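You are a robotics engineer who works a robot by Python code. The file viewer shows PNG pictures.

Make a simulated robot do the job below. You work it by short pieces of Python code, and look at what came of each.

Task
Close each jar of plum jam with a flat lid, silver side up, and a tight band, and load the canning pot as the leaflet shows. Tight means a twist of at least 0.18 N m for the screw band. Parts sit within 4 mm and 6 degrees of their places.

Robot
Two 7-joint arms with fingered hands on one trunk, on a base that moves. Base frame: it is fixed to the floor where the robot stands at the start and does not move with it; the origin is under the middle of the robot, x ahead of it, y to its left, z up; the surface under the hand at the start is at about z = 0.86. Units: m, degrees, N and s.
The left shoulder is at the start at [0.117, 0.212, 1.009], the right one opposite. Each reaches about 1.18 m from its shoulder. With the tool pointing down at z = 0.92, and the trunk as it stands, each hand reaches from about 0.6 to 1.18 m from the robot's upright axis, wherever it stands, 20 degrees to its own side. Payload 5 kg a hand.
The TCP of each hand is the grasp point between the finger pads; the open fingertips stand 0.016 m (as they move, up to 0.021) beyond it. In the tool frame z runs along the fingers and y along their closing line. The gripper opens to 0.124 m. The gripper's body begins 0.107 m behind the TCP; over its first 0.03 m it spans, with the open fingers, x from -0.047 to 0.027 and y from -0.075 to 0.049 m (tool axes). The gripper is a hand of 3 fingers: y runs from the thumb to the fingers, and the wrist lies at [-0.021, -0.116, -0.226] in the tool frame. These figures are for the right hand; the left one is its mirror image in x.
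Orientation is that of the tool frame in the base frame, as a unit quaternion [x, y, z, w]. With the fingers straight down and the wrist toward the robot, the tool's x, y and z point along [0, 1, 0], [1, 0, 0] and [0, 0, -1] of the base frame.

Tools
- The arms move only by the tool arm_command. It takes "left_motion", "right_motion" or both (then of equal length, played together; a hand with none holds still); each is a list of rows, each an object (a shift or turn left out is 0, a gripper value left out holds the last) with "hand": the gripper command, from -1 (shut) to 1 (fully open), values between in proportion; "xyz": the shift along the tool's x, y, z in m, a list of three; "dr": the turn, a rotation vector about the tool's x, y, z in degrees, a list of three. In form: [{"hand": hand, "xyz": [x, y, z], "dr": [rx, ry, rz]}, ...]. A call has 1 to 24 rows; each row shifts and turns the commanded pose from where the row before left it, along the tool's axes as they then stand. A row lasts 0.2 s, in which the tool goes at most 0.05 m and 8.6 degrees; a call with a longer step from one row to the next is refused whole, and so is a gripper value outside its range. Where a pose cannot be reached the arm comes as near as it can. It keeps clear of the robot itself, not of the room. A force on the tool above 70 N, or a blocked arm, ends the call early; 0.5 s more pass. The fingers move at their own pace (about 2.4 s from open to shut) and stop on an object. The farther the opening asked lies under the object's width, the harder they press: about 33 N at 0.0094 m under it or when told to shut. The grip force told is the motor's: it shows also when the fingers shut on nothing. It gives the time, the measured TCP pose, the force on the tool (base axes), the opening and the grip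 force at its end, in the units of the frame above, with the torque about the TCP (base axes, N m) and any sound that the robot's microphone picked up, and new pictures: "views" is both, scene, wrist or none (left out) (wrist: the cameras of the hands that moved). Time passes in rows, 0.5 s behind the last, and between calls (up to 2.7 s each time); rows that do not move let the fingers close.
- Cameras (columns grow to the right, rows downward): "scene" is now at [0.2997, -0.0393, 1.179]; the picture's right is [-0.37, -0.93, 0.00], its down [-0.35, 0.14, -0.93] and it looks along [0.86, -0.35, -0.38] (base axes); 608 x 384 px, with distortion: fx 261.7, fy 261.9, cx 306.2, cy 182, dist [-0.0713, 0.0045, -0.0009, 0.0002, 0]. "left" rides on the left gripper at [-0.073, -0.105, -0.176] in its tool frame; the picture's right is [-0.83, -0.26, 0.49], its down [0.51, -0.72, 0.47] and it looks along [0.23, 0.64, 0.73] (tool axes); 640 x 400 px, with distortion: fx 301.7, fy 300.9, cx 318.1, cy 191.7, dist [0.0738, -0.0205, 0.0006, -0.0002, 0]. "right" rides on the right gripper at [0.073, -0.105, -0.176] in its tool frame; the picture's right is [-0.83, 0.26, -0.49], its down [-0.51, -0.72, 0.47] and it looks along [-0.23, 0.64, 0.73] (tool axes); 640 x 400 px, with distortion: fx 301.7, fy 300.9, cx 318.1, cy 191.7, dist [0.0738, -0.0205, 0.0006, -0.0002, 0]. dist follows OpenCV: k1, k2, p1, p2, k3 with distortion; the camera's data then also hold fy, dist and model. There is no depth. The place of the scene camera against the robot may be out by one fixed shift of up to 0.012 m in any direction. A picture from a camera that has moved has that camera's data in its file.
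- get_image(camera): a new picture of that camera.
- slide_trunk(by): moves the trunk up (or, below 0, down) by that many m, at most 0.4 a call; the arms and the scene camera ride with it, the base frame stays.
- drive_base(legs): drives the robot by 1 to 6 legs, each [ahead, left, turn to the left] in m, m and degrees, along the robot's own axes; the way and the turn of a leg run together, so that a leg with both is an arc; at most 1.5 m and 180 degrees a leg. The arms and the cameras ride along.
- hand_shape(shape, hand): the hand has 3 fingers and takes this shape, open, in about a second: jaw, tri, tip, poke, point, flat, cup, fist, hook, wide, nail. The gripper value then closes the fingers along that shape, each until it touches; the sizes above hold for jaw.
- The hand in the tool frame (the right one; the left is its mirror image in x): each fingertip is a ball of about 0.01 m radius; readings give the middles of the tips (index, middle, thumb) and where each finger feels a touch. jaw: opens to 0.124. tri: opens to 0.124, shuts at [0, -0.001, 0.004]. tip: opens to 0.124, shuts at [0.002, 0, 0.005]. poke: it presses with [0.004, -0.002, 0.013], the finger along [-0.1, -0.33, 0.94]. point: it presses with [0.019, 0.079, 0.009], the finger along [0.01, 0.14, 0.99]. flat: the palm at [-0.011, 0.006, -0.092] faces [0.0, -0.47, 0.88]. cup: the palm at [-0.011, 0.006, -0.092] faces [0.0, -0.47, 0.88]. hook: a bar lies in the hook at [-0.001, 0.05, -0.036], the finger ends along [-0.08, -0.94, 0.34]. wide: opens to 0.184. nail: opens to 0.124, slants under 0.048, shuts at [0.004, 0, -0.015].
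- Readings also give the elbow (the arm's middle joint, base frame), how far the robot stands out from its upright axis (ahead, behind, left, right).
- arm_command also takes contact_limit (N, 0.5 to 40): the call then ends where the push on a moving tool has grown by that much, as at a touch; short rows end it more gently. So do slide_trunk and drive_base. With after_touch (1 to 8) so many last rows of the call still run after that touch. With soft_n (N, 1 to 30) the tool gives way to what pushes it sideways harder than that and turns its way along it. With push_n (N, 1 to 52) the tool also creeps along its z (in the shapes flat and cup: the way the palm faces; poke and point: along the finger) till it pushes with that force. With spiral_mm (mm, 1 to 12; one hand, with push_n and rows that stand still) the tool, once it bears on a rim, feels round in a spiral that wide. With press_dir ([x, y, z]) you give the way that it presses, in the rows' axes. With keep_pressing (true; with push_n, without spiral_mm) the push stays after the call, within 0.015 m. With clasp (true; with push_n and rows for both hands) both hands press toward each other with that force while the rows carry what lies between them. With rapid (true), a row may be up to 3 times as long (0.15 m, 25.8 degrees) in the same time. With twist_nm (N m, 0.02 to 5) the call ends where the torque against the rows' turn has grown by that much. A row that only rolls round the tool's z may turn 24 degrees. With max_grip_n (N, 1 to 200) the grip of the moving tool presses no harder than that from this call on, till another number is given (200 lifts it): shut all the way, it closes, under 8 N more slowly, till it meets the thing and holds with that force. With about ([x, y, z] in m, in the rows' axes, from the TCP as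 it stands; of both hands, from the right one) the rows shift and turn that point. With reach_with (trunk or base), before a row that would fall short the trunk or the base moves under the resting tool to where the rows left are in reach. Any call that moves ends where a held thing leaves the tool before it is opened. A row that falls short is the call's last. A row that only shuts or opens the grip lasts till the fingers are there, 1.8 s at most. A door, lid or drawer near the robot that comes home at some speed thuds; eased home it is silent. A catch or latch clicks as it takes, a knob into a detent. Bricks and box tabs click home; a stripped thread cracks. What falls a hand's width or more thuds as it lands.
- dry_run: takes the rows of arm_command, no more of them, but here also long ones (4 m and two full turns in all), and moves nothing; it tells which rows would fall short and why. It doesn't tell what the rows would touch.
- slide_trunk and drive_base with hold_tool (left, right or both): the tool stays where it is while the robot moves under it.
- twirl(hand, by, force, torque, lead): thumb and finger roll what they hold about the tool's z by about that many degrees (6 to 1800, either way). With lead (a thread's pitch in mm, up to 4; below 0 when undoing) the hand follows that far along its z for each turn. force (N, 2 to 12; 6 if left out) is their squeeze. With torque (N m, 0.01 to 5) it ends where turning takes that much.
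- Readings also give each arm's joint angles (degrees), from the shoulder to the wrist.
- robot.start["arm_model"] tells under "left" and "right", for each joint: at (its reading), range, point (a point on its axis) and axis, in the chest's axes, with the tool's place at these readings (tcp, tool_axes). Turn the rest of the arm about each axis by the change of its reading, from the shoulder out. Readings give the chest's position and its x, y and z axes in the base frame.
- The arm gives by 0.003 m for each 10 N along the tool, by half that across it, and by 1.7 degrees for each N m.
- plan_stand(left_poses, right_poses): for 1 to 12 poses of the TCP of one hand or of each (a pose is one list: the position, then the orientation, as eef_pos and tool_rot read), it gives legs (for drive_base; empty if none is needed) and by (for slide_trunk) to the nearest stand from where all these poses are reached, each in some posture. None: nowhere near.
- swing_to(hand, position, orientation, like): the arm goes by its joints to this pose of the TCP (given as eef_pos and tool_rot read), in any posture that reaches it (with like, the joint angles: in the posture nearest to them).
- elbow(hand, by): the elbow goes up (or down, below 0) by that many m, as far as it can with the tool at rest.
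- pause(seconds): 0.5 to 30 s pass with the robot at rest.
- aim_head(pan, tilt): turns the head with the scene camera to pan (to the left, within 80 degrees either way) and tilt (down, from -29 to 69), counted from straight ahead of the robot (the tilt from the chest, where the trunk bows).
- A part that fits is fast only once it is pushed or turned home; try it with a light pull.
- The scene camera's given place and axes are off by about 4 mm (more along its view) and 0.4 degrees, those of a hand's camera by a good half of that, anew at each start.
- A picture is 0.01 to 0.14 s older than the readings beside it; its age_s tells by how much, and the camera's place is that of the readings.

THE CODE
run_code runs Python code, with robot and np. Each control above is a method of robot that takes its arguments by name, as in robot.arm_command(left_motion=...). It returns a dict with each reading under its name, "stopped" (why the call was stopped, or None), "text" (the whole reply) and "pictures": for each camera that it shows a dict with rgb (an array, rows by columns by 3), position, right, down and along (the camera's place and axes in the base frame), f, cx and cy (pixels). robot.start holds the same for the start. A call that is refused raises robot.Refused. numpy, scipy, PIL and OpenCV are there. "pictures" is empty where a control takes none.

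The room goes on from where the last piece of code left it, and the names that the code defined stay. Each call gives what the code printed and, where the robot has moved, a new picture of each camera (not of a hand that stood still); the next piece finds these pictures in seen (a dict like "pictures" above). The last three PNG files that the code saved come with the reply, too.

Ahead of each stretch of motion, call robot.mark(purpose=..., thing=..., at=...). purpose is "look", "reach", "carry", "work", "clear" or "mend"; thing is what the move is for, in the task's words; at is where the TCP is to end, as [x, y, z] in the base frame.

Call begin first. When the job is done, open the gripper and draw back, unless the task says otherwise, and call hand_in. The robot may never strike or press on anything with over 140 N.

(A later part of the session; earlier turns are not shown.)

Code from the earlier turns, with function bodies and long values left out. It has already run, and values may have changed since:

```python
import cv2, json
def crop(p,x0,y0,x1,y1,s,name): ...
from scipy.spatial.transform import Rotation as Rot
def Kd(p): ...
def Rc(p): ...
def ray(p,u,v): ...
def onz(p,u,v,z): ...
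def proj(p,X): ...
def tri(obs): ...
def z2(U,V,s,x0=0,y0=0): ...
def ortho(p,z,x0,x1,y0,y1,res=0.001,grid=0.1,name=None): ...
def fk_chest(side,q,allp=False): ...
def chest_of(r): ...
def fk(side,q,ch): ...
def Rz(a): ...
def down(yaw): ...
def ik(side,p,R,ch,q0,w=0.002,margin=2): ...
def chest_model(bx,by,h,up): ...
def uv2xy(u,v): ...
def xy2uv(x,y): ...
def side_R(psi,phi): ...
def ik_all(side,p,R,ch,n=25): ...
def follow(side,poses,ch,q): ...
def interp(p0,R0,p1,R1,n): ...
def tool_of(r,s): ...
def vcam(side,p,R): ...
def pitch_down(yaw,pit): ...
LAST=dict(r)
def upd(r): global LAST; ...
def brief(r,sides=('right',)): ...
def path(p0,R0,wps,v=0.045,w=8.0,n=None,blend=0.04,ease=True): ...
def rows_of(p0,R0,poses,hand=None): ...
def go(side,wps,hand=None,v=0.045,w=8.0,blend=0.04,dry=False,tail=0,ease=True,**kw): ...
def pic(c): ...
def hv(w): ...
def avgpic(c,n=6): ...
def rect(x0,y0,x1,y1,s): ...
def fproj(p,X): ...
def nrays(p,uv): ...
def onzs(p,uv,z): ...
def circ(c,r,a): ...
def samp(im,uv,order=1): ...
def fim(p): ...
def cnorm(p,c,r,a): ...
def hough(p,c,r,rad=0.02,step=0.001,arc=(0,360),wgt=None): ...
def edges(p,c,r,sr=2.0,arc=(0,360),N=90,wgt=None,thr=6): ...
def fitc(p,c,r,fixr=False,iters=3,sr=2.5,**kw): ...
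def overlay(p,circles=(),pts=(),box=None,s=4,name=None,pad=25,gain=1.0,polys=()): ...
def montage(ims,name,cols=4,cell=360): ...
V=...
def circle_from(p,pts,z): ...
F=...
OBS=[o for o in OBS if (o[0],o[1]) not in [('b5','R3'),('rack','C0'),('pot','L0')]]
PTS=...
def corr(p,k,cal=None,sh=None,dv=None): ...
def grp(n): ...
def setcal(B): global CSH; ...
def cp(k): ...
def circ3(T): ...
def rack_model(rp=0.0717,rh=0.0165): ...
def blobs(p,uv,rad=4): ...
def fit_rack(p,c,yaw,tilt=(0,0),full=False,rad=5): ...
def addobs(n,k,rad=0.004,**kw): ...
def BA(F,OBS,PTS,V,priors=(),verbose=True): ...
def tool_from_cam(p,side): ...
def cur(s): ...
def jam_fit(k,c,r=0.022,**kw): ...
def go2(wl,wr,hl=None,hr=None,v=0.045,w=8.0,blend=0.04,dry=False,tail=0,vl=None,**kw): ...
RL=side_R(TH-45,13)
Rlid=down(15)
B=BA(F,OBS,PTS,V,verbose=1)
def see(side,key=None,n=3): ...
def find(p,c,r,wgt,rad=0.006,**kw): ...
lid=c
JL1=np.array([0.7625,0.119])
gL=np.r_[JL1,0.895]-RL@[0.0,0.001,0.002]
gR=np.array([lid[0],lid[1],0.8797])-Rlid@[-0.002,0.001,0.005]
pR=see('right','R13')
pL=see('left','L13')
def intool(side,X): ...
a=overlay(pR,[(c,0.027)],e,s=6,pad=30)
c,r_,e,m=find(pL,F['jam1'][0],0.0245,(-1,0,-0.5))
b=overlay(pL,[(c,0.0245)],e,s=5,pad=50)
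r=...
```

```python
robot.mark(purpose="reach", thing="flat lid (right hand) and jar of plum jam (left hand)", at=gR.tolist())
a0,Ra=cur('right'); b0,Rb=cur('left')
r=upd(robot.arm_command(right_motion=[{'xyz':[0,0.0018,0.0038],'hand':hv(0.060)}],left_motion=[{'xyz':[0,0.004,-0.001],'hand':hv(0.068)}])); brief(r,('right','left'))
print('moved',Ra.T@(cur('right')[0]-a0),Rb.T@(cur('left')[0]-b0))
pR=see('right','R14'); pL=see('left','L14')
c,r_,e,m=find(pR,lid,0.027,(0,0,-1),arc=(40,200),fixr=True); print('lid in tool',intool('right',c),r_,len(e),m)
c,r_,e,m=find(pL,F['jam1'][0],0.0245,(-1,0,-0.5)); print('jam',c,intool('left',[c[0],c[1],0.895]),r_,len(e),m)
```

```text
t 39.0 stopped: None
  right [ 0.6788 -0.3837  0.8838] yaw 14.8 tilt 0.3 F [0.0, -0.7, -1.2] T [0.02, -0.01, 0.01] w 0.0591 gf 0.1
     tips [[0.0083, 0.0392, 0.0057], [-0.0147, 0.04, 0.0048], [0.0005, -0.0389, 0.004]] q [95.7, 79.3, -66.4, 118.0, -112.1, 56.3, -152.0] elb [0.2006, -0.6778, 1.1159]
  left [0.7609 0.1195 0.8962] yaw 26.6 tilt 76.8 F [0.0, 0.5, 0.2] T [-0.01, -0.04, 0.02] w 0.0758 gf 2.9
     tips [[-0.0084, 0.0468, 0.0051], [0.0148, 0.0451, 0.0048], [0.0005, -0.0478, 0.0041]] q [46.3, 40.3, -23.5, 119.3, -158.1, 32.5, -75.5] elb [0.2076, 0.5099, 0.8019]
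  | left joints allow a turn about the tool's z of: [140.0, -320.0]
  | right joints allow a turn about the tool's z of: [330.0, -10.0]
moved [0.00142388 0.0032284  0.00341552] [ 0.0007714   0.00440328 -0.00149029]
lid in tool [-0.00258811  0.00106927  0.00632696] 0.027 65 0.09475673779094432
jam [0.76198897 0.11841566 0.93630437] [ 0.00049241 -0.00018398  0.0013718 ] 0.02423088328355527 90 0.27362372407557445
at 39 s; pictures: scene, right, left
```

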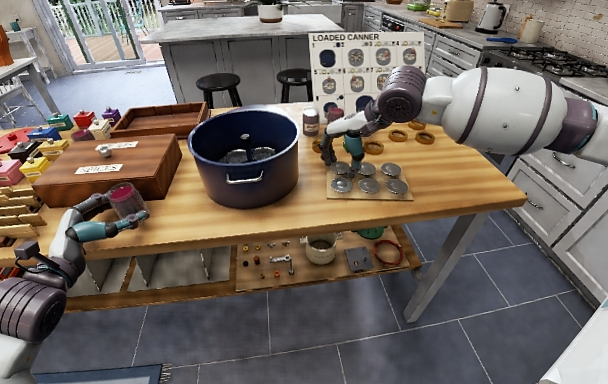

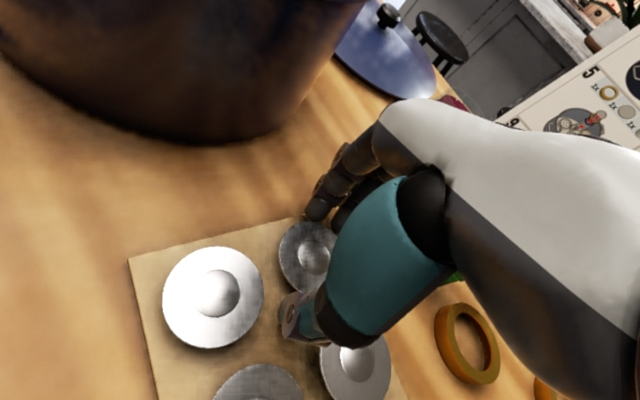

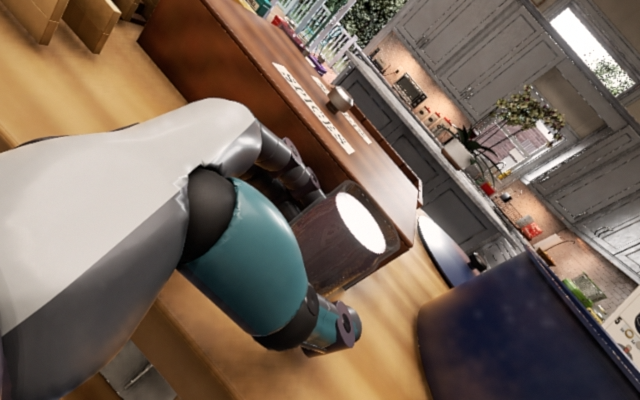

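```python
r=upd(robot.arm_command(right_motion=[{'hand':-1},{}],left_motion=[{'hand':-1},{}],max_grip_n=8)); brief(r,('right','left'))
print(circ3(r['right_fingertips']),circ3(r['right_touch']))
pR=see('right','R15'); pL=see('left','L15')
c,r_,e,m=find(pR,lid,0.027,(0,0,-1),arc=(40,200),fixr=True); print('lid in tool',intool('right',c),r_,len(e),m)
a=overlay(pR,[(c,0.027)],e,s=6,pad=30)
c,r_,e,m=find(pL,F['jam1'][0],0.0245,(-1,0,-0.5)); print('jam',c,intool('left',[c[0],c[1],0.895]),r_,len(e),m)
b=np.array(crop(see('scene'),310,130,380,200,10,'a.png')); montage([a,b],'a.png',2,700)
```

```text
t 40.6 stopped: None
  right [ 0.6784 -0.3845  0.8846] yaw 14.8 tilt 0.2 F [-0.4, -0.5, 0.1] T [0.0, 0.01, 0.04] w 0.0479 gf 7.8
     tips [[0.0085, 0.033, 0.0043], [-0.0158, 0.0333, 0.006], [-0.001, -0.0339, 0.0028]] q [95.7, 79.3, -66.4, 118.1, -112.1, 56.3, -152.0] elb [0.2006, -0.6778, 1.1159]
  left [0.7604 0.1194 0.8959] yaw 26.7 tilt 76.9 F [-1.1, -1.0, -0.3] T [-0.03, 0.01, -0.03] w 0.0532 gf 7.8
     tips [[-0.0088, 0.0349, 0.0046], [0.0149, 0.0365, 0.0037], [0.0, -0.038, 0.0039]] q [46.4, 40.2, -23.6, 119.3, -158.1, 32.6, -75.5] elb [0.2076, 0.5099, 0.8019]
  | left_mean force: [0.39, 0.31, -0.07]
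  | left_touch: [[-0.0077, 0.0284, 0.0025], [0.0156, 0.0276, 0.0048], [0.0, -0.0301, 0.0034]]
  | right_mean force: [-0.03, -0.08, -0.01]
  | right_touch: [[0.0061, 0.0261, 0.0045], [-0.0113, 0.0259, 0.0049], [-0.0014, -0.0253, 0.0057]]
  | left joints allow a turn about the tool's z of: [140.0, -320.0]
  | right joints allow a turn about the tool's z of: [330.0, -10.0]
(array([-0.00405114,  0.00065778]), np.float64(0.034692217409574795)) (array([-0.00231357,  0.00108048]), np.float64(0.026396295745010227))
lid in tool [-0.00317219 -0.0004285   0.00665559] 0.027 49 0.1747487216066622
jam [0.76055066 0.11809461 0.93630437] [ 0.00045393 -0.00147578  0.00058571] 0.024134436657080864 90 0.2780770834863097
at 41 s; pictures: scene, right, left, a.png
```

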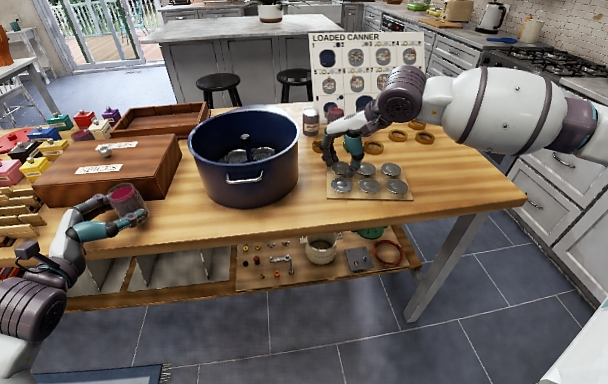

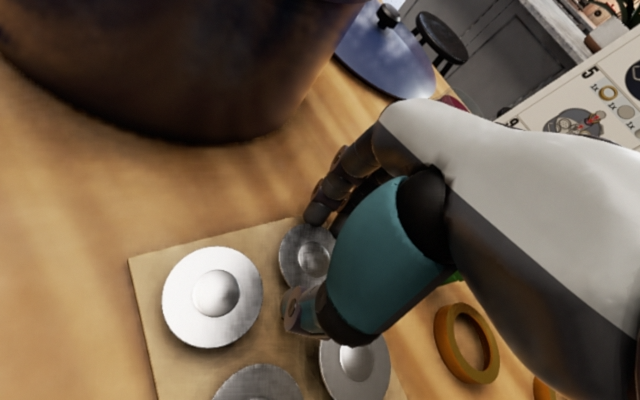

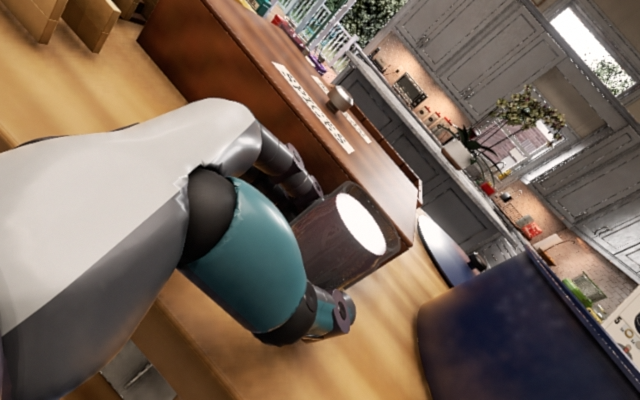

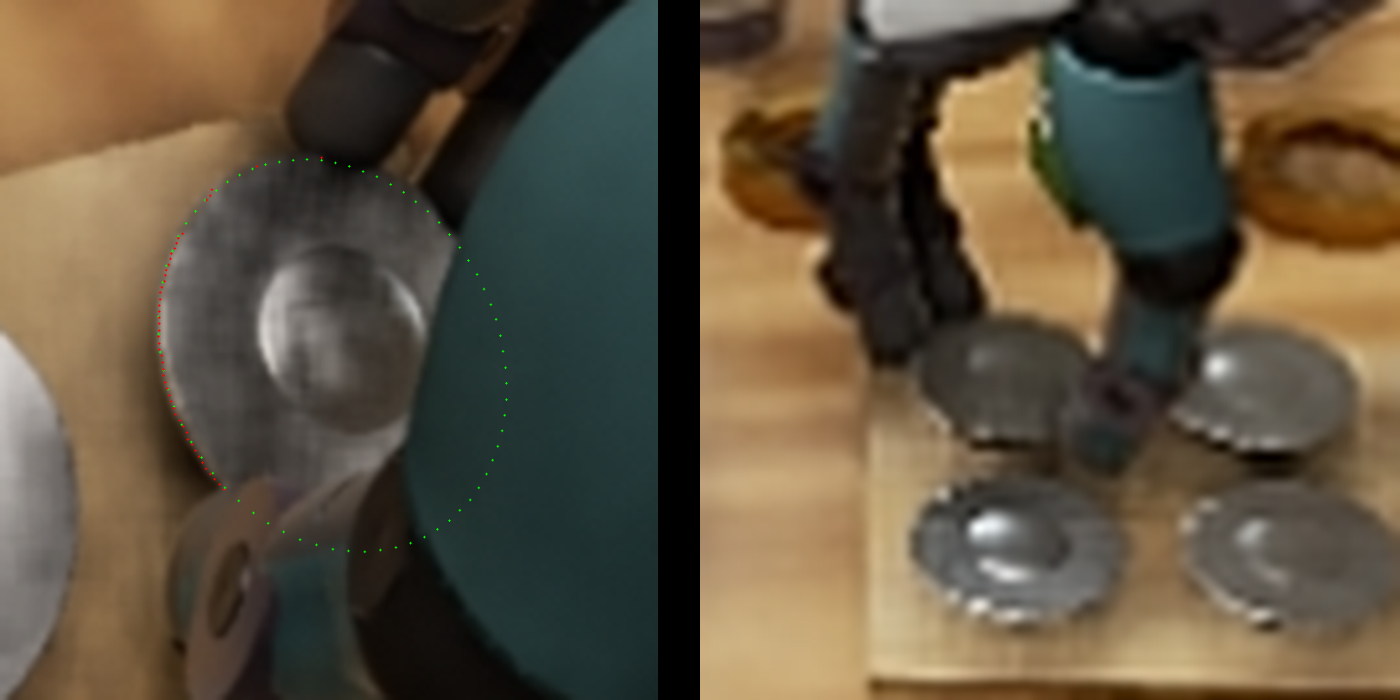

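```python
WS=np.array([0.739,0.131])
pl,Rl=cur('left'); pr,Rr=cur('right'); Rw=down(15)
tl=pl+np.r_[WS-np.array([0.7608,0.1182]),0]
hovW=np.r_[WS,0.985]-Rw@[-0.003,0.0005,0.005]
robot.mark(purpose="carry", thing="flat lid (right hand); the left hand draws the jar clear of the spice box", at=hovW.tolist())
r=go2([(tl,Rl)],[(pr+[0,0,0.05],Rr),(pr+[0.0,0.04,0.165],Rw),(hovW+[-0.005,-0.07,0.075],Rw),(hovW,Rw)],v=0.045,blend=0.04); brief(r,('right','left')); print(hovW,cur('right')[0],tl,cur('left')[0])
pR=see('right','R16'); pL=see('left','L16')
c,r_,e,m=find(pL,(*WS,0.9363),0.0242,(-1,0,-0.5)); print('jam',c,intool('left',[c[0],c[1],0.895]),r_,len(e),m)
pr,Rr=cur('right'); lc=pr+Rr@[-0.003,0.0005,0.0045]
a=overlay(pR,[(c,0.0242),(lc,0.027),((c[0],c[1],0.9435),0.0265)],s=6,pad=30); b=overlay(pL,[(c,0.0242),(lc,0.027),((c[0],c[1],0.9435),0.0265)],s=6,pad=30); montage([a,b],'a.png',2,760)
```

```text
STOPPED stopped in row 3 (right hand): the held thing left the tool; the commanded pose is now the measured one
t 41.6 stopped: stopped in row 3 (right hand): the held thing left the tool; the commanded pose is now the measured one
  right [ 0.6805 -0.3834  0.9169] yaw 14.8 tilt 0.2 F [-0.5, 0.3, -0.4] T [-0.03, 0.0, 0.04] w 0.0311 gf 0.1
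     tips [[0.0079, 0.0264, 0.005], [-0.0157, 0.0256, 0.0049], [0.0, -0.0258, 0.0039]] q [98.0, 79.1, -64.7, 118.1, -109.5, 59.5, -153.0] elb [0.2051, -0.6753, 1.1237]
  left [0.7614 0.1195 0.8955] yaw 26.7 tilt 76.8 F [0.9, -0.3, 0.4] T [0.01, 0.01, -0.04] w 0.0521 gf 7.9
     tips [[-0.0088, 0.0349, 0.0046], [0.0153, 0.0357, 0.0053], [-0.0004, -0.0391, 0.0036]] q [45.6, 39.1, -22.1, 119.3, -156.7, 33.0, -78.0] elb [0.204, 0.5035, 0.7961]
  | left_touch: [[-0.0083, 0.0281, 0.0021], [0.0154, 0.0284, 0.0041], [0.0001, -0.0297, 0.0039]]
  | left joints allow a turn about the tool's z of: [140.0, -330.0]
  | right joints allow a turn about the tool's z of: [330.0, -10.0]
  | stopped in row 3 (right hand): the held thing left the tool; the commanded pose is now the measured one
[0.73774058 0.13376837 0.99      ] [ 0.68105009 -0.38396985  0.91745587] [0.73985825 0.13197716 0.89557304] [0.76181309 0.12004731 0.89549587]
jam [0.74737681 0.12433816 0.9363    ] [ 0.00274903 -0.01094704 -0.00999075] 0.02409791453018587 17 0.22569909449854547
at 42 s; pictures: scene, right, a.png
```

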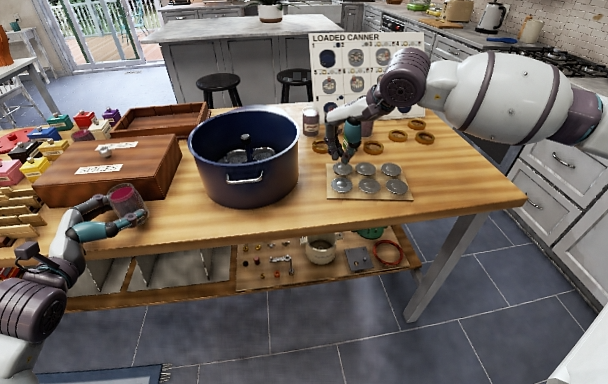

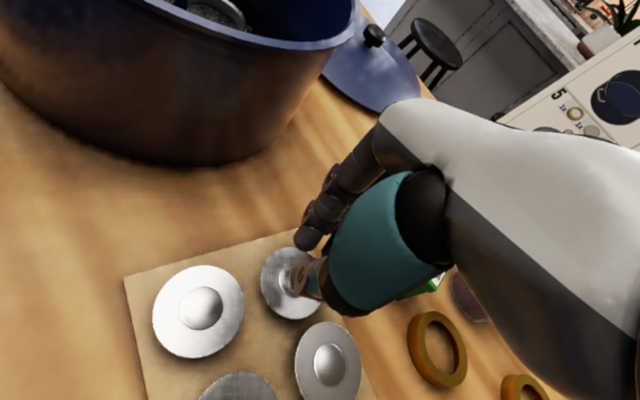

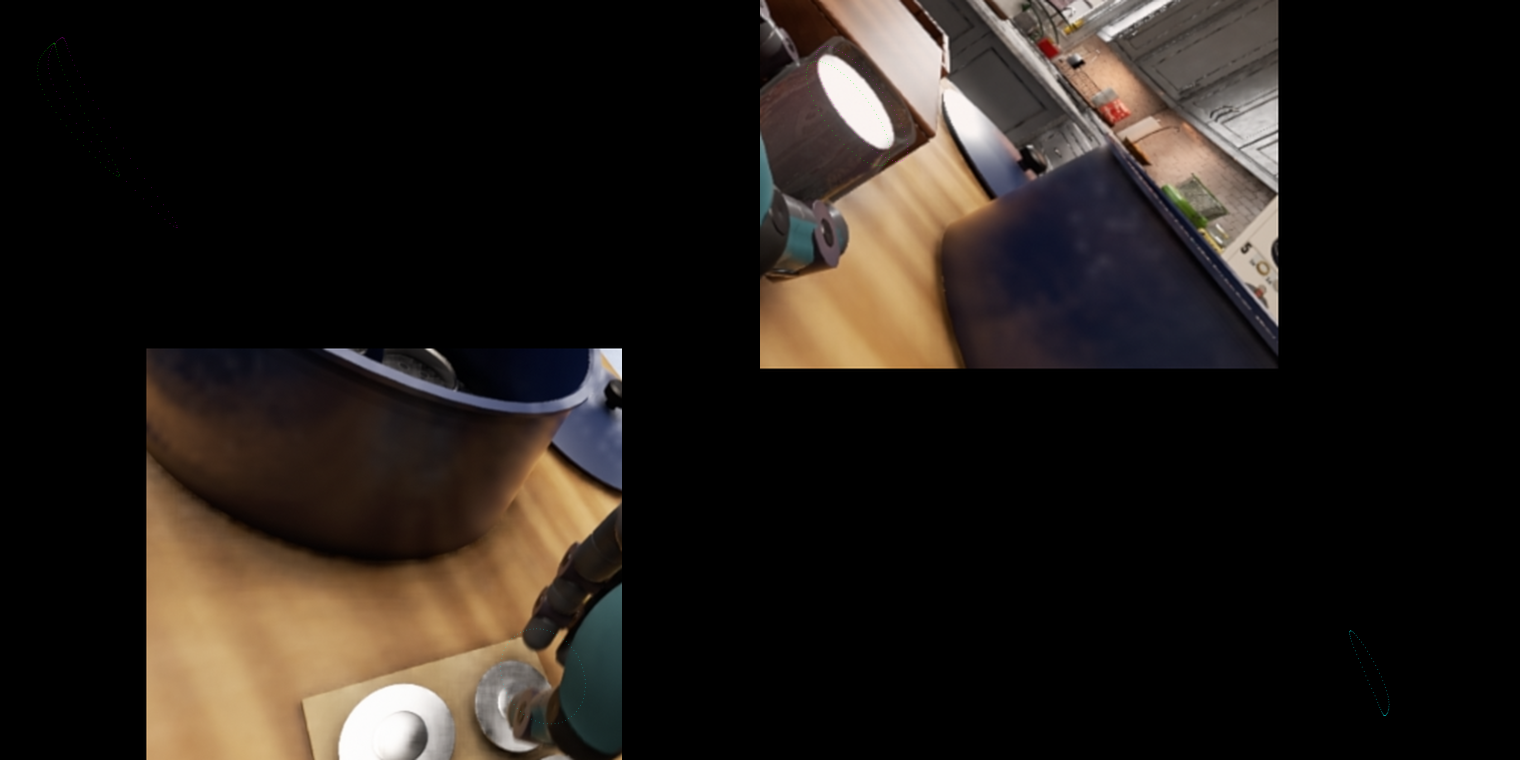

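```python
c,r_,e,m=find(pR,lid,0.027,(0,0,-1),arc=(30,250)); print('lid',c,r_,len(e),m)
c1,r1,e1,m1=find(pR,F['l1'][0],0.027,(0,0,-1)); print('l1',c1,r1,m1,F['l1'][0],F['l2'][0])
a=overlay(pR,[(c,0.027)],e,s=8,pad=30)
b=np.array(crop(see('scene',n=4),310,130,380,200,10,'a.png')); d_=np.array(crop(V['C0'],360,200,430,270,10,'a.png')); montage([a,b,d_,overlay(cp('L15'),[(c,0.027)],s=4,box=(240,140,440,380))],'a.png',2,700)
```

```text
lid [ 0.67493921 -0.38984721  0.87934433] 0.026891298418036055 86 0.09433182414821627
l1 [ 0.62011371 -0.35058272  0.87934433] 0.02688471332267077 0.06919609987484678 (np.float64(0.6202597021757824), np.float64(-0.34987822574051347), np.float64(0.8793443284095865)) (np.float64(0.6804343505192664), np.float64(-0.38499607894916565), np.float64(0.8793443284095865))
at 42 s; pictures: a.png
```

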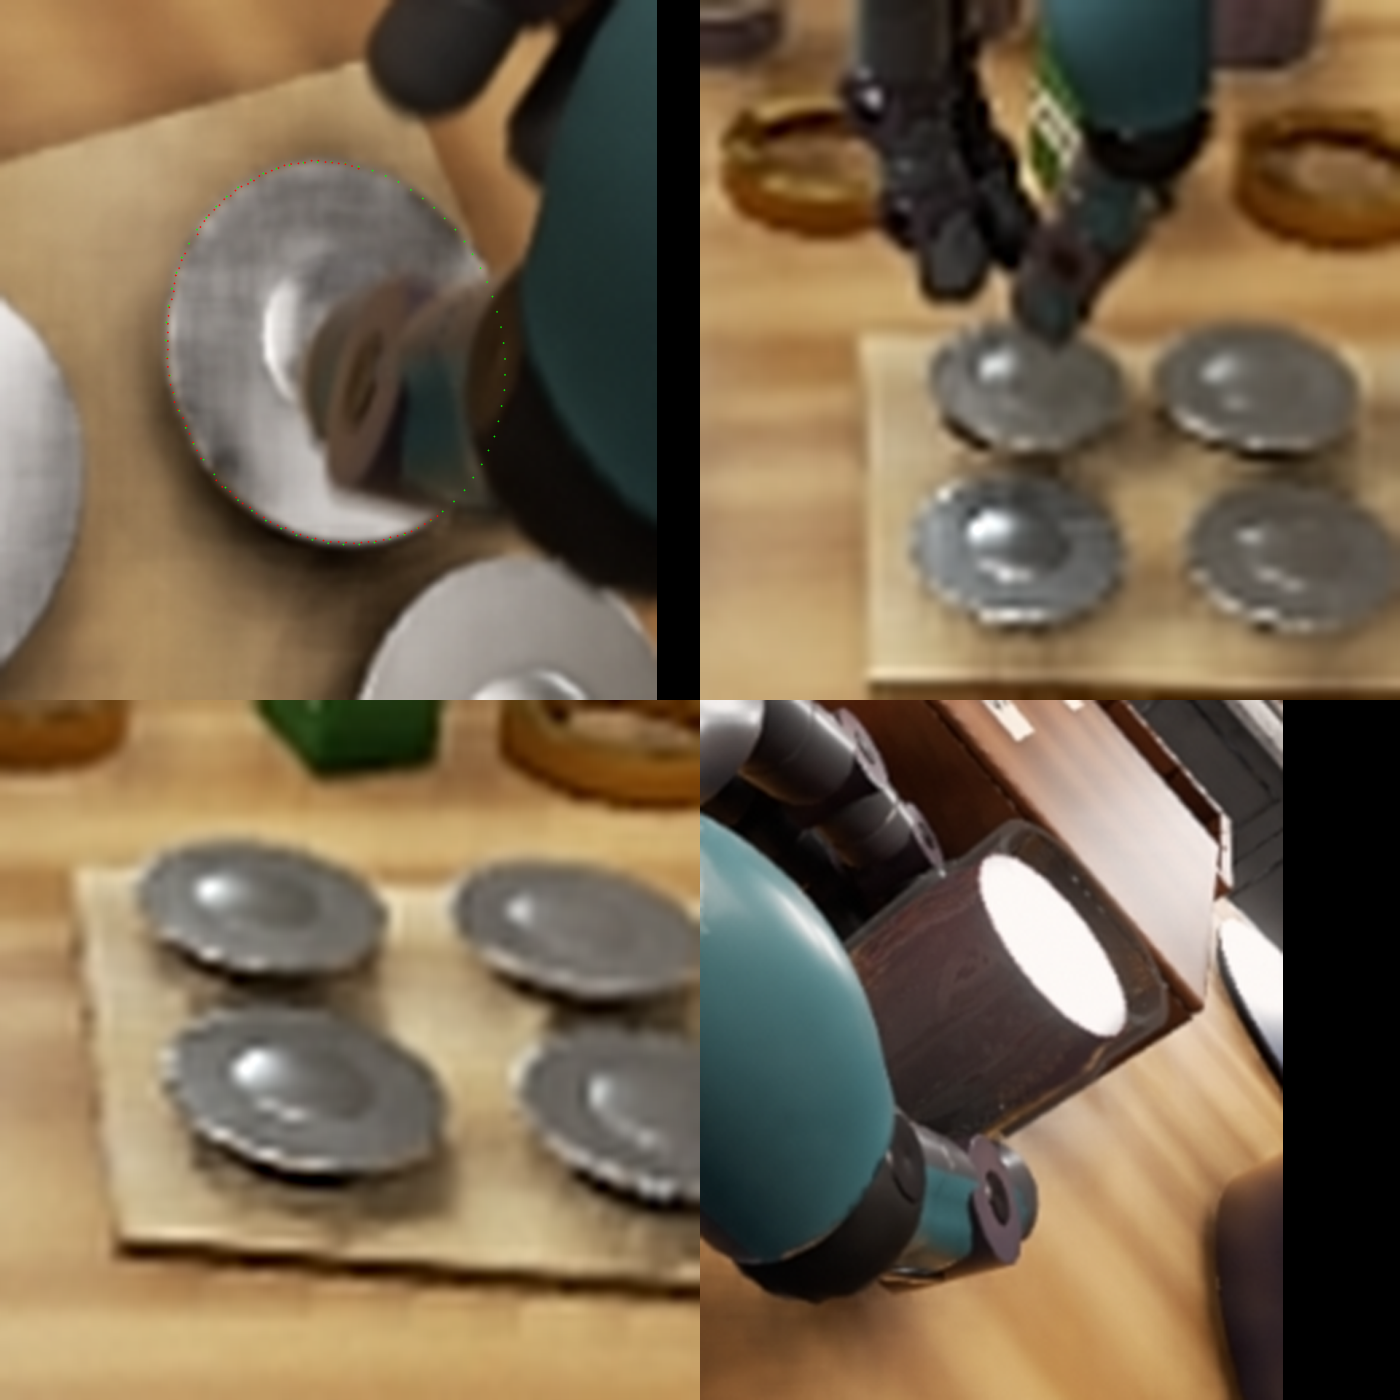

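```python
lid=c.copy()
def poseest(s):
    p,R=cur(s); return (p+np.array(LAST[s+'_eef_pos']))/2,R
gR=np.array([lid[0],lid[1],0.8787])-Rlid@[-0.003,0.0005,0.002]
pr,Rr=cur('right')
robot.mark(purpose="mend", thing="flat lid (slipped back onto its post)", at=gR.tolist())
r=go('right',[(gR+[0,0,0.03],Rlid),(gR,Rlid)],hand=hv(0.064),v=0.008,blend=0.003); brief(r); print(gR,cur('right')[0])
pR=see('right','R17')
c,r_,e,m=find(pR,lid,0.027,(0,0,-1),arc=(40,200),fixr=True); print('lid in tool',intool('right',c),c,len(e),m)
c1,r1,e1,m1=find(pR,F['l1'][0],0.027,(0,0,-1)); print('l1',c1,r1,m1)
```

```text
t 44.3 stopped: None
  right [ 0.673  -0.3856  0.8823] yaw 14.8 tilt 0.3 F [0.3, -0.8, 3.7] T [-0.01, 0.11, 0.01] w 0.0601 gf 0.0
     tips [[0.0088, 0.0416, 0.0051], [-0.0166, 0.0406, 0.0057], [-0.0001, -0.0433, 0.0037]] q [94.6, 80.2, -66.0, 118.6, -112.1, 55.1, -152.0] elb [0.194, -0.68, 1.1194]
  | left_touch: [[-0.0076, 0.0285, 0.0021], [0.0149, 0.0276, 0.0044], [0.0003, -0.0305, 0.0045]]
  | right_touch: [[0.0135, 0.0438, 0.016], -, [0.0048, -0.0495, 0.0161]]
  | right joints allow a turn about the tool's z of: [330.0, -10.0]
[ 0.67367979 -0.38707885  0.8807    ] [ 0.67299884 -0.3858334   0.88263762]
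lid in tool [-0.00403694  0.0005396   0.00328358] [ 0.67456689 -0.38958378  0.87934433] 65 0.09527604197828027
l1 [ 0.62026432 -0.34994268  0.87934433] 0.027023749189460117 0.07091968069669954
at 44 s; pictures: scene, right
```

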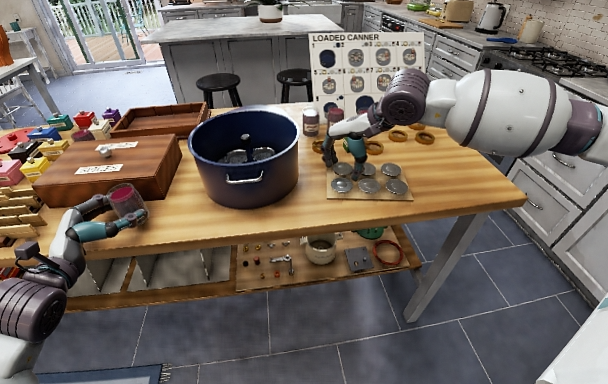

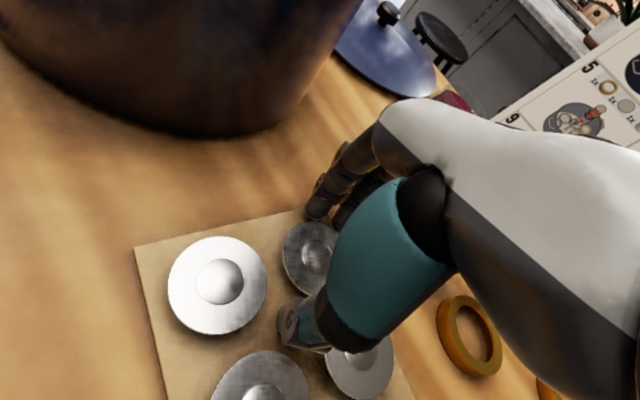

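```python
r=upd(robot.arm_command(right_motion=[{'xyz':[-0.001,0,-0.001]},{'hand':-1},{}],max_grip_n=4)); brief(r)
if r['right_gripper_force']<2.5: r=upd(robot.arm_command(right_motion=[{'hand':-1},{}])); brief(r)
pR=see('right','R18')
c,r_,e,m=find(pR,lid,0.027,(0,0,-1),arc=(40,200),fixr=True); print('lid in tool',intool('right',c),c,len(e),m)
a=overlay(pR,[(c,0.027)],e,s=7,pad=30,name='a.png',gain=1.6)
```

```text
t 45.4 stopped: None
  right [ 0.674  -0.387   0.8826] yaw 14.8 tilt 0.2 F [0.5, 0.2, 0.8] T [0.0, 0.05, 0.02] w 0.0466 gf 4.1
     tips [[0.01, 0.0326, 0.0054], [-0.0155, 0.032, 0.0052], [0.0, -0.0368, 0.0041]] q [94.6, 80.2, -65.9, 118.4, -111.9, 55.2, -152.2] elb [0.1949, -0.6788, 1.116]
  | left_mean force: [0.31, -0.39, 0.05]
  | left_touch: [[-0.0079, 0.0274, 0.0013], [0.0151, 0.0282, 0.0048], [-0.0004, -0.03, 0.0029]]
  | right_mean force: [-0.35, -0.3, 1.53]
  | right_touch: [[0.0076, 0.0258, 0.0058], [-0.0139, 0.0234, 0.0051], [0.0007, -0.0328, 0.0087]]
  | right joints allow a turn about the tool's z of: [330.0, -10.0]
lid in tool [-0.00368474 -0.00167052  0.00408545] [ 0.67436011 -0.39044553  0.87934433] 49 0.17444813800394227
at 45 s; pictures: scene, right, a.png
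```

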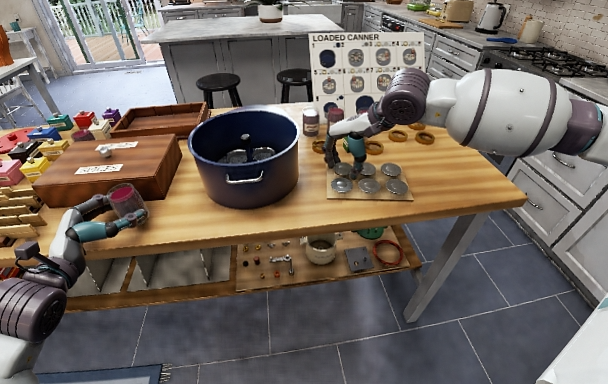

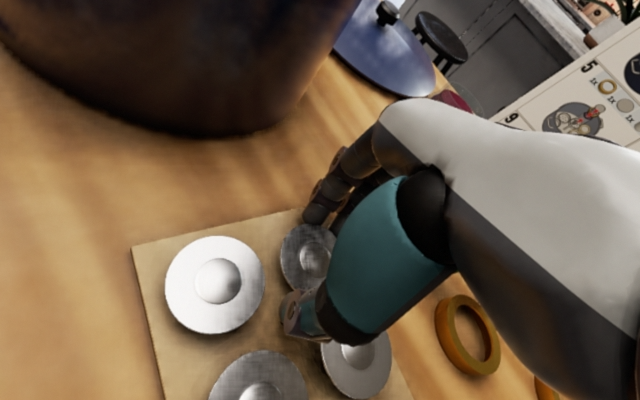

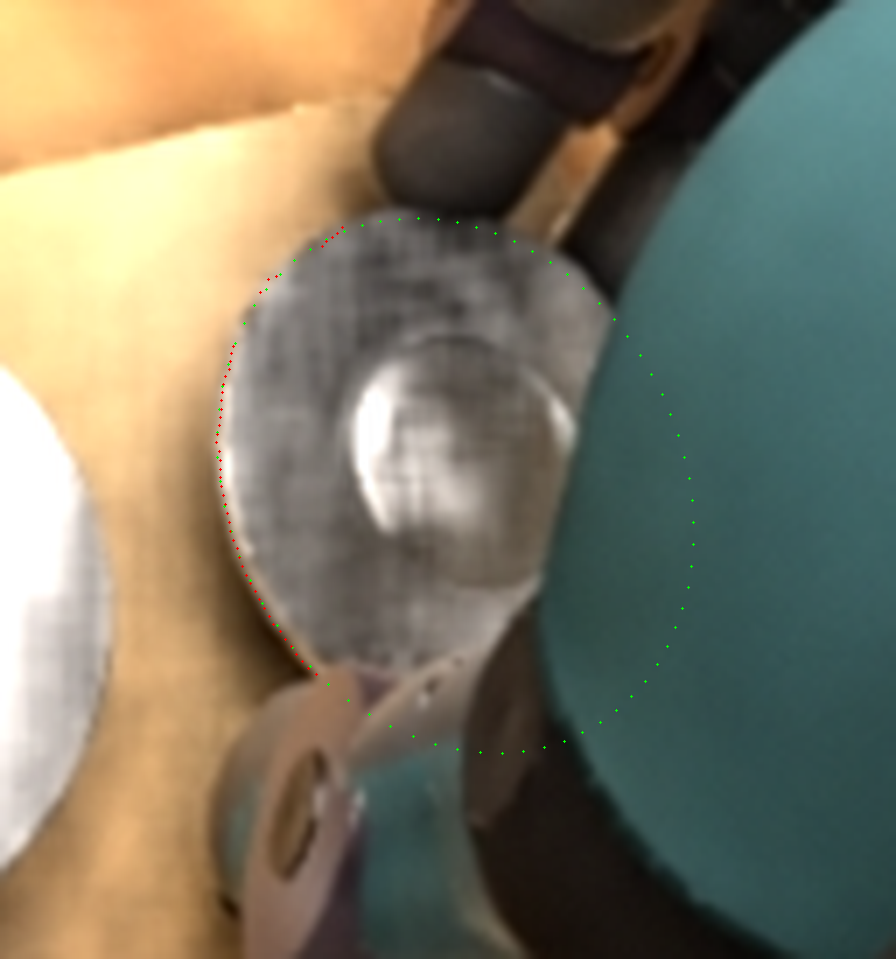

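```python
robot.mark(purpose="carry", thing="flat lid", at=hovW.tolist())
r=upd(robot.arm_command(right_motion=[{'xyz':[0,0,-0.003]},{'xyz':[0,0,-0.006]},{'xyz':[0,0,-0.006]}])); brief(r)
pR=see('right','R19')
crop(V['R19'],250,190,370,330,7,'a.png');
```

```text
t 46.6 stopped: stopped in row 3 (right hand): the held thing left the tool; the commanded pose is now the measured one
  right [ 0.6718 -0.3864  0.8926] yaw 14.8 tilt 0.3 F [-0.2, 0.1, -0.2] T [0.02, -0.02, -0.03] w 0.0343 gf 0.0
     tips [[0.0096, 0.0238, 0.0055], [-0.016, 0.0269, 0.0051], [-0.0006, -0.0276, 0.0031]] q [95.0, 80.4, -65.1, 118.8, -111.1, 56.1, -152.4] elb [0.1893, -0.678, 1.1192]
  | left_touch: [[-0.0085, 0.0275, 0.0018], [0.0145, 0.0277, 0.005], [0.0004, -0.0301, 0.0039]]
  | right joints allow a turn about the tool's z of: [330.0, -10.0]
  | stopped in row 3 (right hand): the held thing left the tool; the commanded pose is now the measured one
at 47 s; pictures: scene, right, a.png
```

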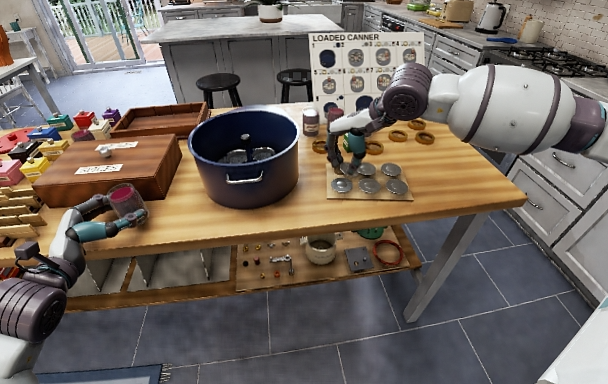

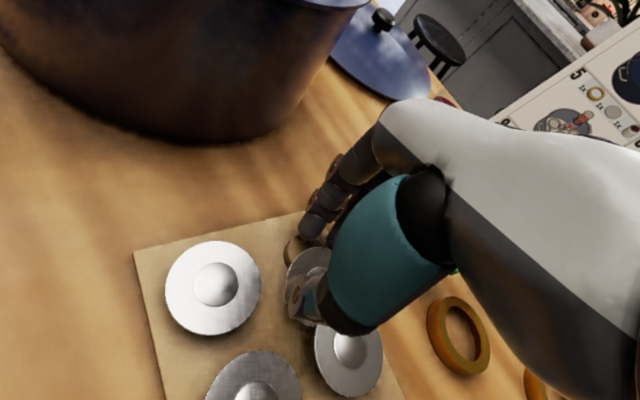

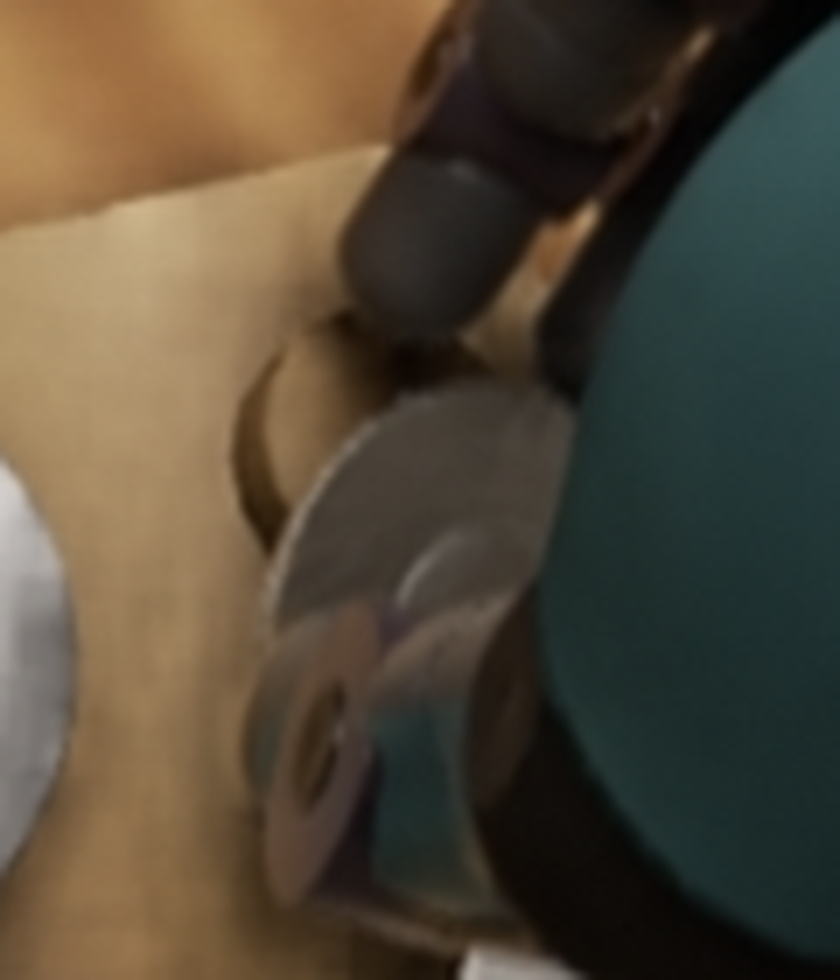

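```python
def planeview(p,o,ex,ey,rx,ry,res=0.0002,gain=1.0,grid=0.01):
    X,Y=np.meshgrid(np.arange(rx[0],rx[1],res),np.arange(ry[0],ry[1],res)); P=np.array(o)+X[...,None]*np.array(ex)+Y[...,None]*np.array(ey)
    uv=fproj(p,P).astype(np.float32); im=np.clip(cv2.remap(fim(p),uv[...,0],uv[...,1],cv2.INTER_CUBIC)*gain,0,255).astype(np.uint8)
    if grid:
        ov=im.copy()
        for g_ in np.arange(np.ceil(rx[0]/grid)*grid,rx[1],grid): c_=int(round((g_-rx[0])/res)); cv2.line(ov,(c_,0),(c_,im.shape[0]),(0,255,255),1); cv2.putText(im,'%d'%round(g_*1000),(c_+2,12),0,0.4,(0,255,0),1)
        for g_ in np.arange(np.ceil(ry[0]/grid)*grid,ry[1],grid): c_=int(round((g_-ry[0])/res)); cv2.line(ov,(0,c_),(im.shape[1],c_),(0,255,255),1); cv2.putText(im,'%d'%round(g_*1000),(2,c_-2),0,0.4,(0,255,0),1)
        im=cv2.addWeighted(ov,0.3,im,0.7,0)
    return im
pc_=see('scene',n=6)
a=np.array(crop(pc_,320,135,390,205,10,'a.png'))
p12,R12=tool_from_cam(V['L12'],'left')
b=planeview(cp('C12'),p12-R12[:,0]*0.004,R12[:,1],R12[:,2],(-0.085,0.085),(-0.14,0.03),0.00025,1.5)
pl,Rl=cur('left')
c_=planeview(pR,pl+Rl[:,0]*0,Rl[:,1],Rl[:,2],(-0.085,0.085),(-0.14,0.03),0.00025,1.5)
p15,R15=tool_from_cam(V['R15'],'right')
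d_=planeview(cp('R15'),p15+R15[:,0]*0.008,R15[:,1],R15[:,2],(-0.07,0.07),(-0.11,0.03),0.0002,2.0)
e_=planeview(pc_,pl-Rl[:,0]*0.004,Rl[:,1],Rl[:,2],(-0.085,0.085),(-0.14,0.03),0.00025,1.5)
montage([a,b,d_,e_],'a.png',2,700)
```

```text
at 47 s; pictures: a.png
```

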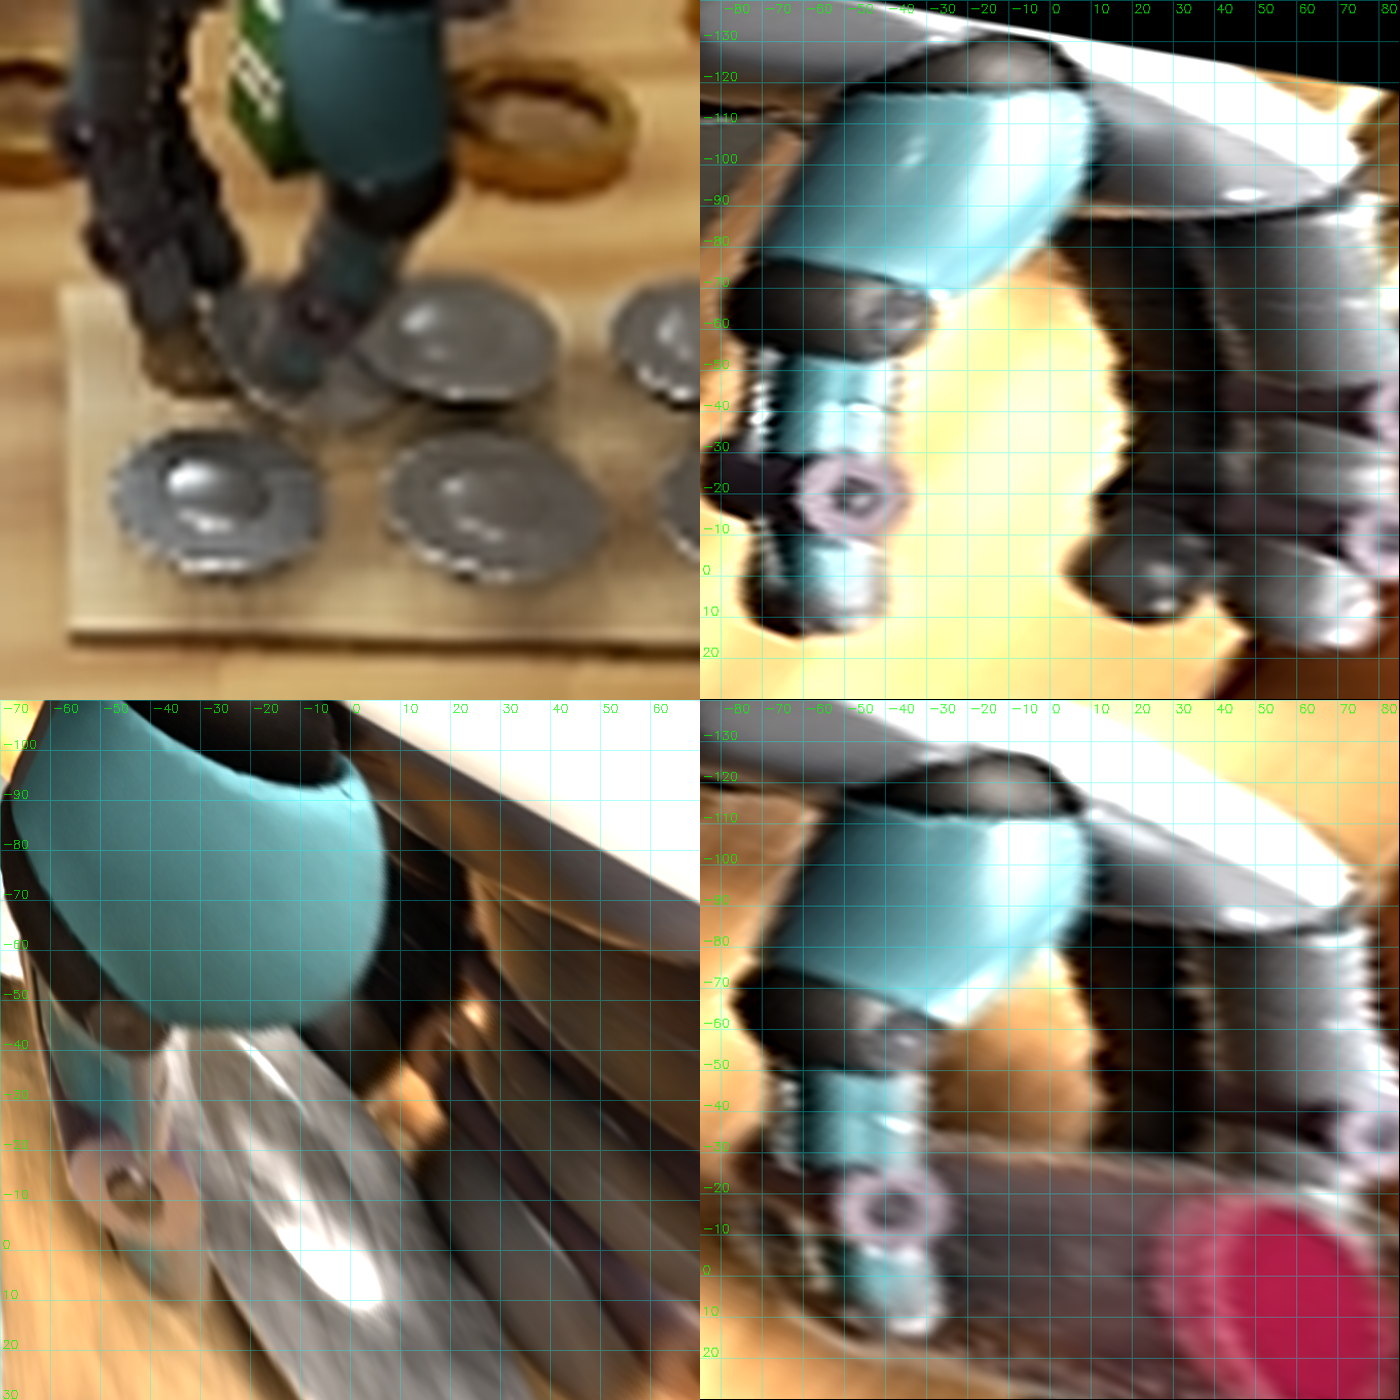

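```python
def Rx(a): return Rot.from_euler('x',a,degrees=True).as_matrix()
COL=-30.3
Rl1=down(COL)@Rx(-3.5); l1=np.array(F['l1'][0]); pr,Rr=cur('right')
hov=l1-Rl1@[-0.003,0,0.004]+[0,0,0.04]
robot.mark(purpose="mend", thing="flat lid (another one, gripped deeper)", at=hov.tolist())
r=go('right',[(pr+[0,0,0.035],Rr),(hov,Rl1)],hand={1:hv(0.053)},v=0.03,blend=0.015); brief(r); print(hov,cur('right')[0])
pR=see('right','R20'); pc_=see('scene','C20',n=6)
a=np.array(crop(V['R20'],170,150,400,400,5,'a.png')); b=np.array(crop(pc_,320,135,410,215,10,'a.png')); montage([a,b],'a.png',2,780)
```

```text
t 49.4 stopped: None
  right [ 0.6233 -0.3472  0.9228] yaw -30.5 tilt 3.8 F [0.8, 0.3, -0.3] T [0.0, 0.01, 0.02] w 0.0511 gf 0.0
     tips [[0.0089, 0.0359, 0.0049], [-0.0161, 0.0357, 0.0047], [0.0001, -0.0373, 0.0034]] q [97.5, 73.4, -64.9, 134.6, -135.2, 94.2, -93.6] elb [0.2455, -0.663, 1.098]
  | left_touch: [[-0.0079, 0.0267, 0.0016], [0.0151, 0.028, 0.0052], [0.0, -0.0296, 0.0038]]
  | right joints allow a turn about the tool's z of: [280.0, -60.0]
[ 0.62156245 -0.34716484  0.92333687] [ 0.62301764 -0.34676444  0.92362909]
at 49 s; pictures: scene, right, a.png
```

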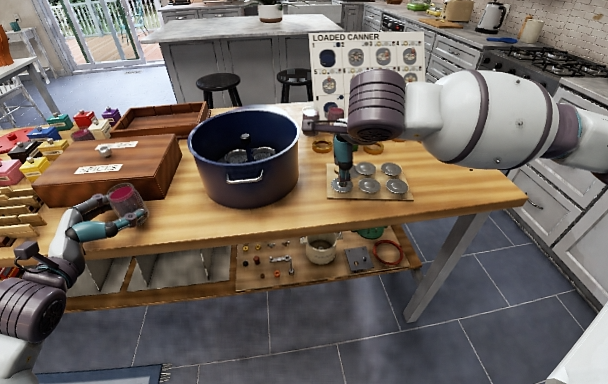

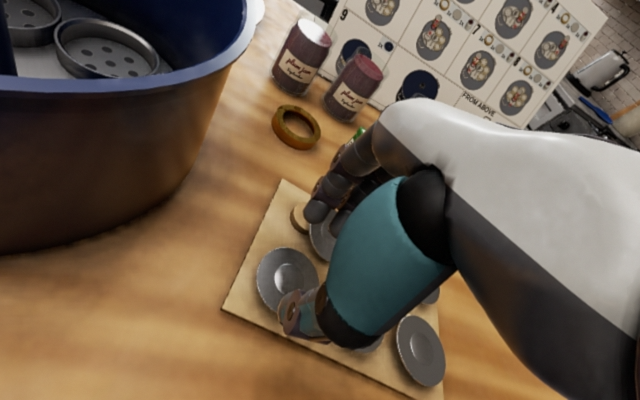

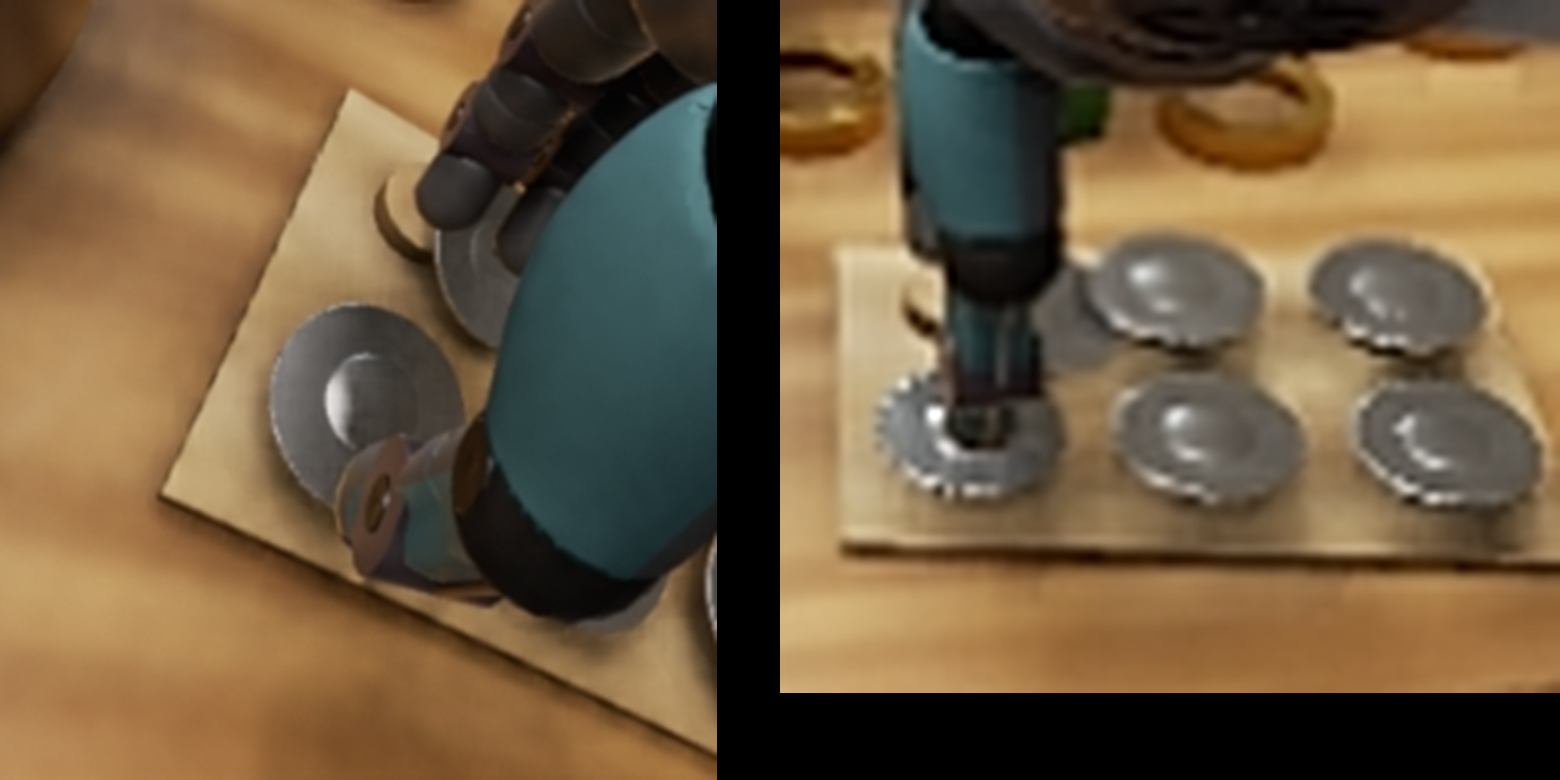

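```python
ec=Rz(COL)[:,0]; er=Rz(COL)[:,1]
c,r_,e,m=find(pR,F['l1'][0],0.027,None,arc=(-90,110),fixr=True); print(c,len(e),m,F['l1'][0]); l1m=c
ims=[planeview(pR,[l1[0],l1[1],z],-er,-ec,(-0.05,0.09),(-0.11,0.05),0.0002,1.3) for z in (0.8665,0.872)]
ims+=[planeview(cp('R19'),[l1[0],l1[1],0.872],-er,-ec,(-0.05,0.09),(-0.11,0.05),0.0002,1.6),planeview(pc_,[l1[0],l1[1],0.8665],-er,-ec,(-0.05,0.09),(-0.11,0.05),0.0002,1.0)]
montage(ims,'a.png',2,760)
```

```text
[ 0.6198344  -0.34865243  0.87934433] 90 0.2889904362051807 (np.float64(0.6202597021757824), np.float64(-0.34987822574051347), np.float64(0.8793443284095865))
at 49 s; pictures: a.png
```

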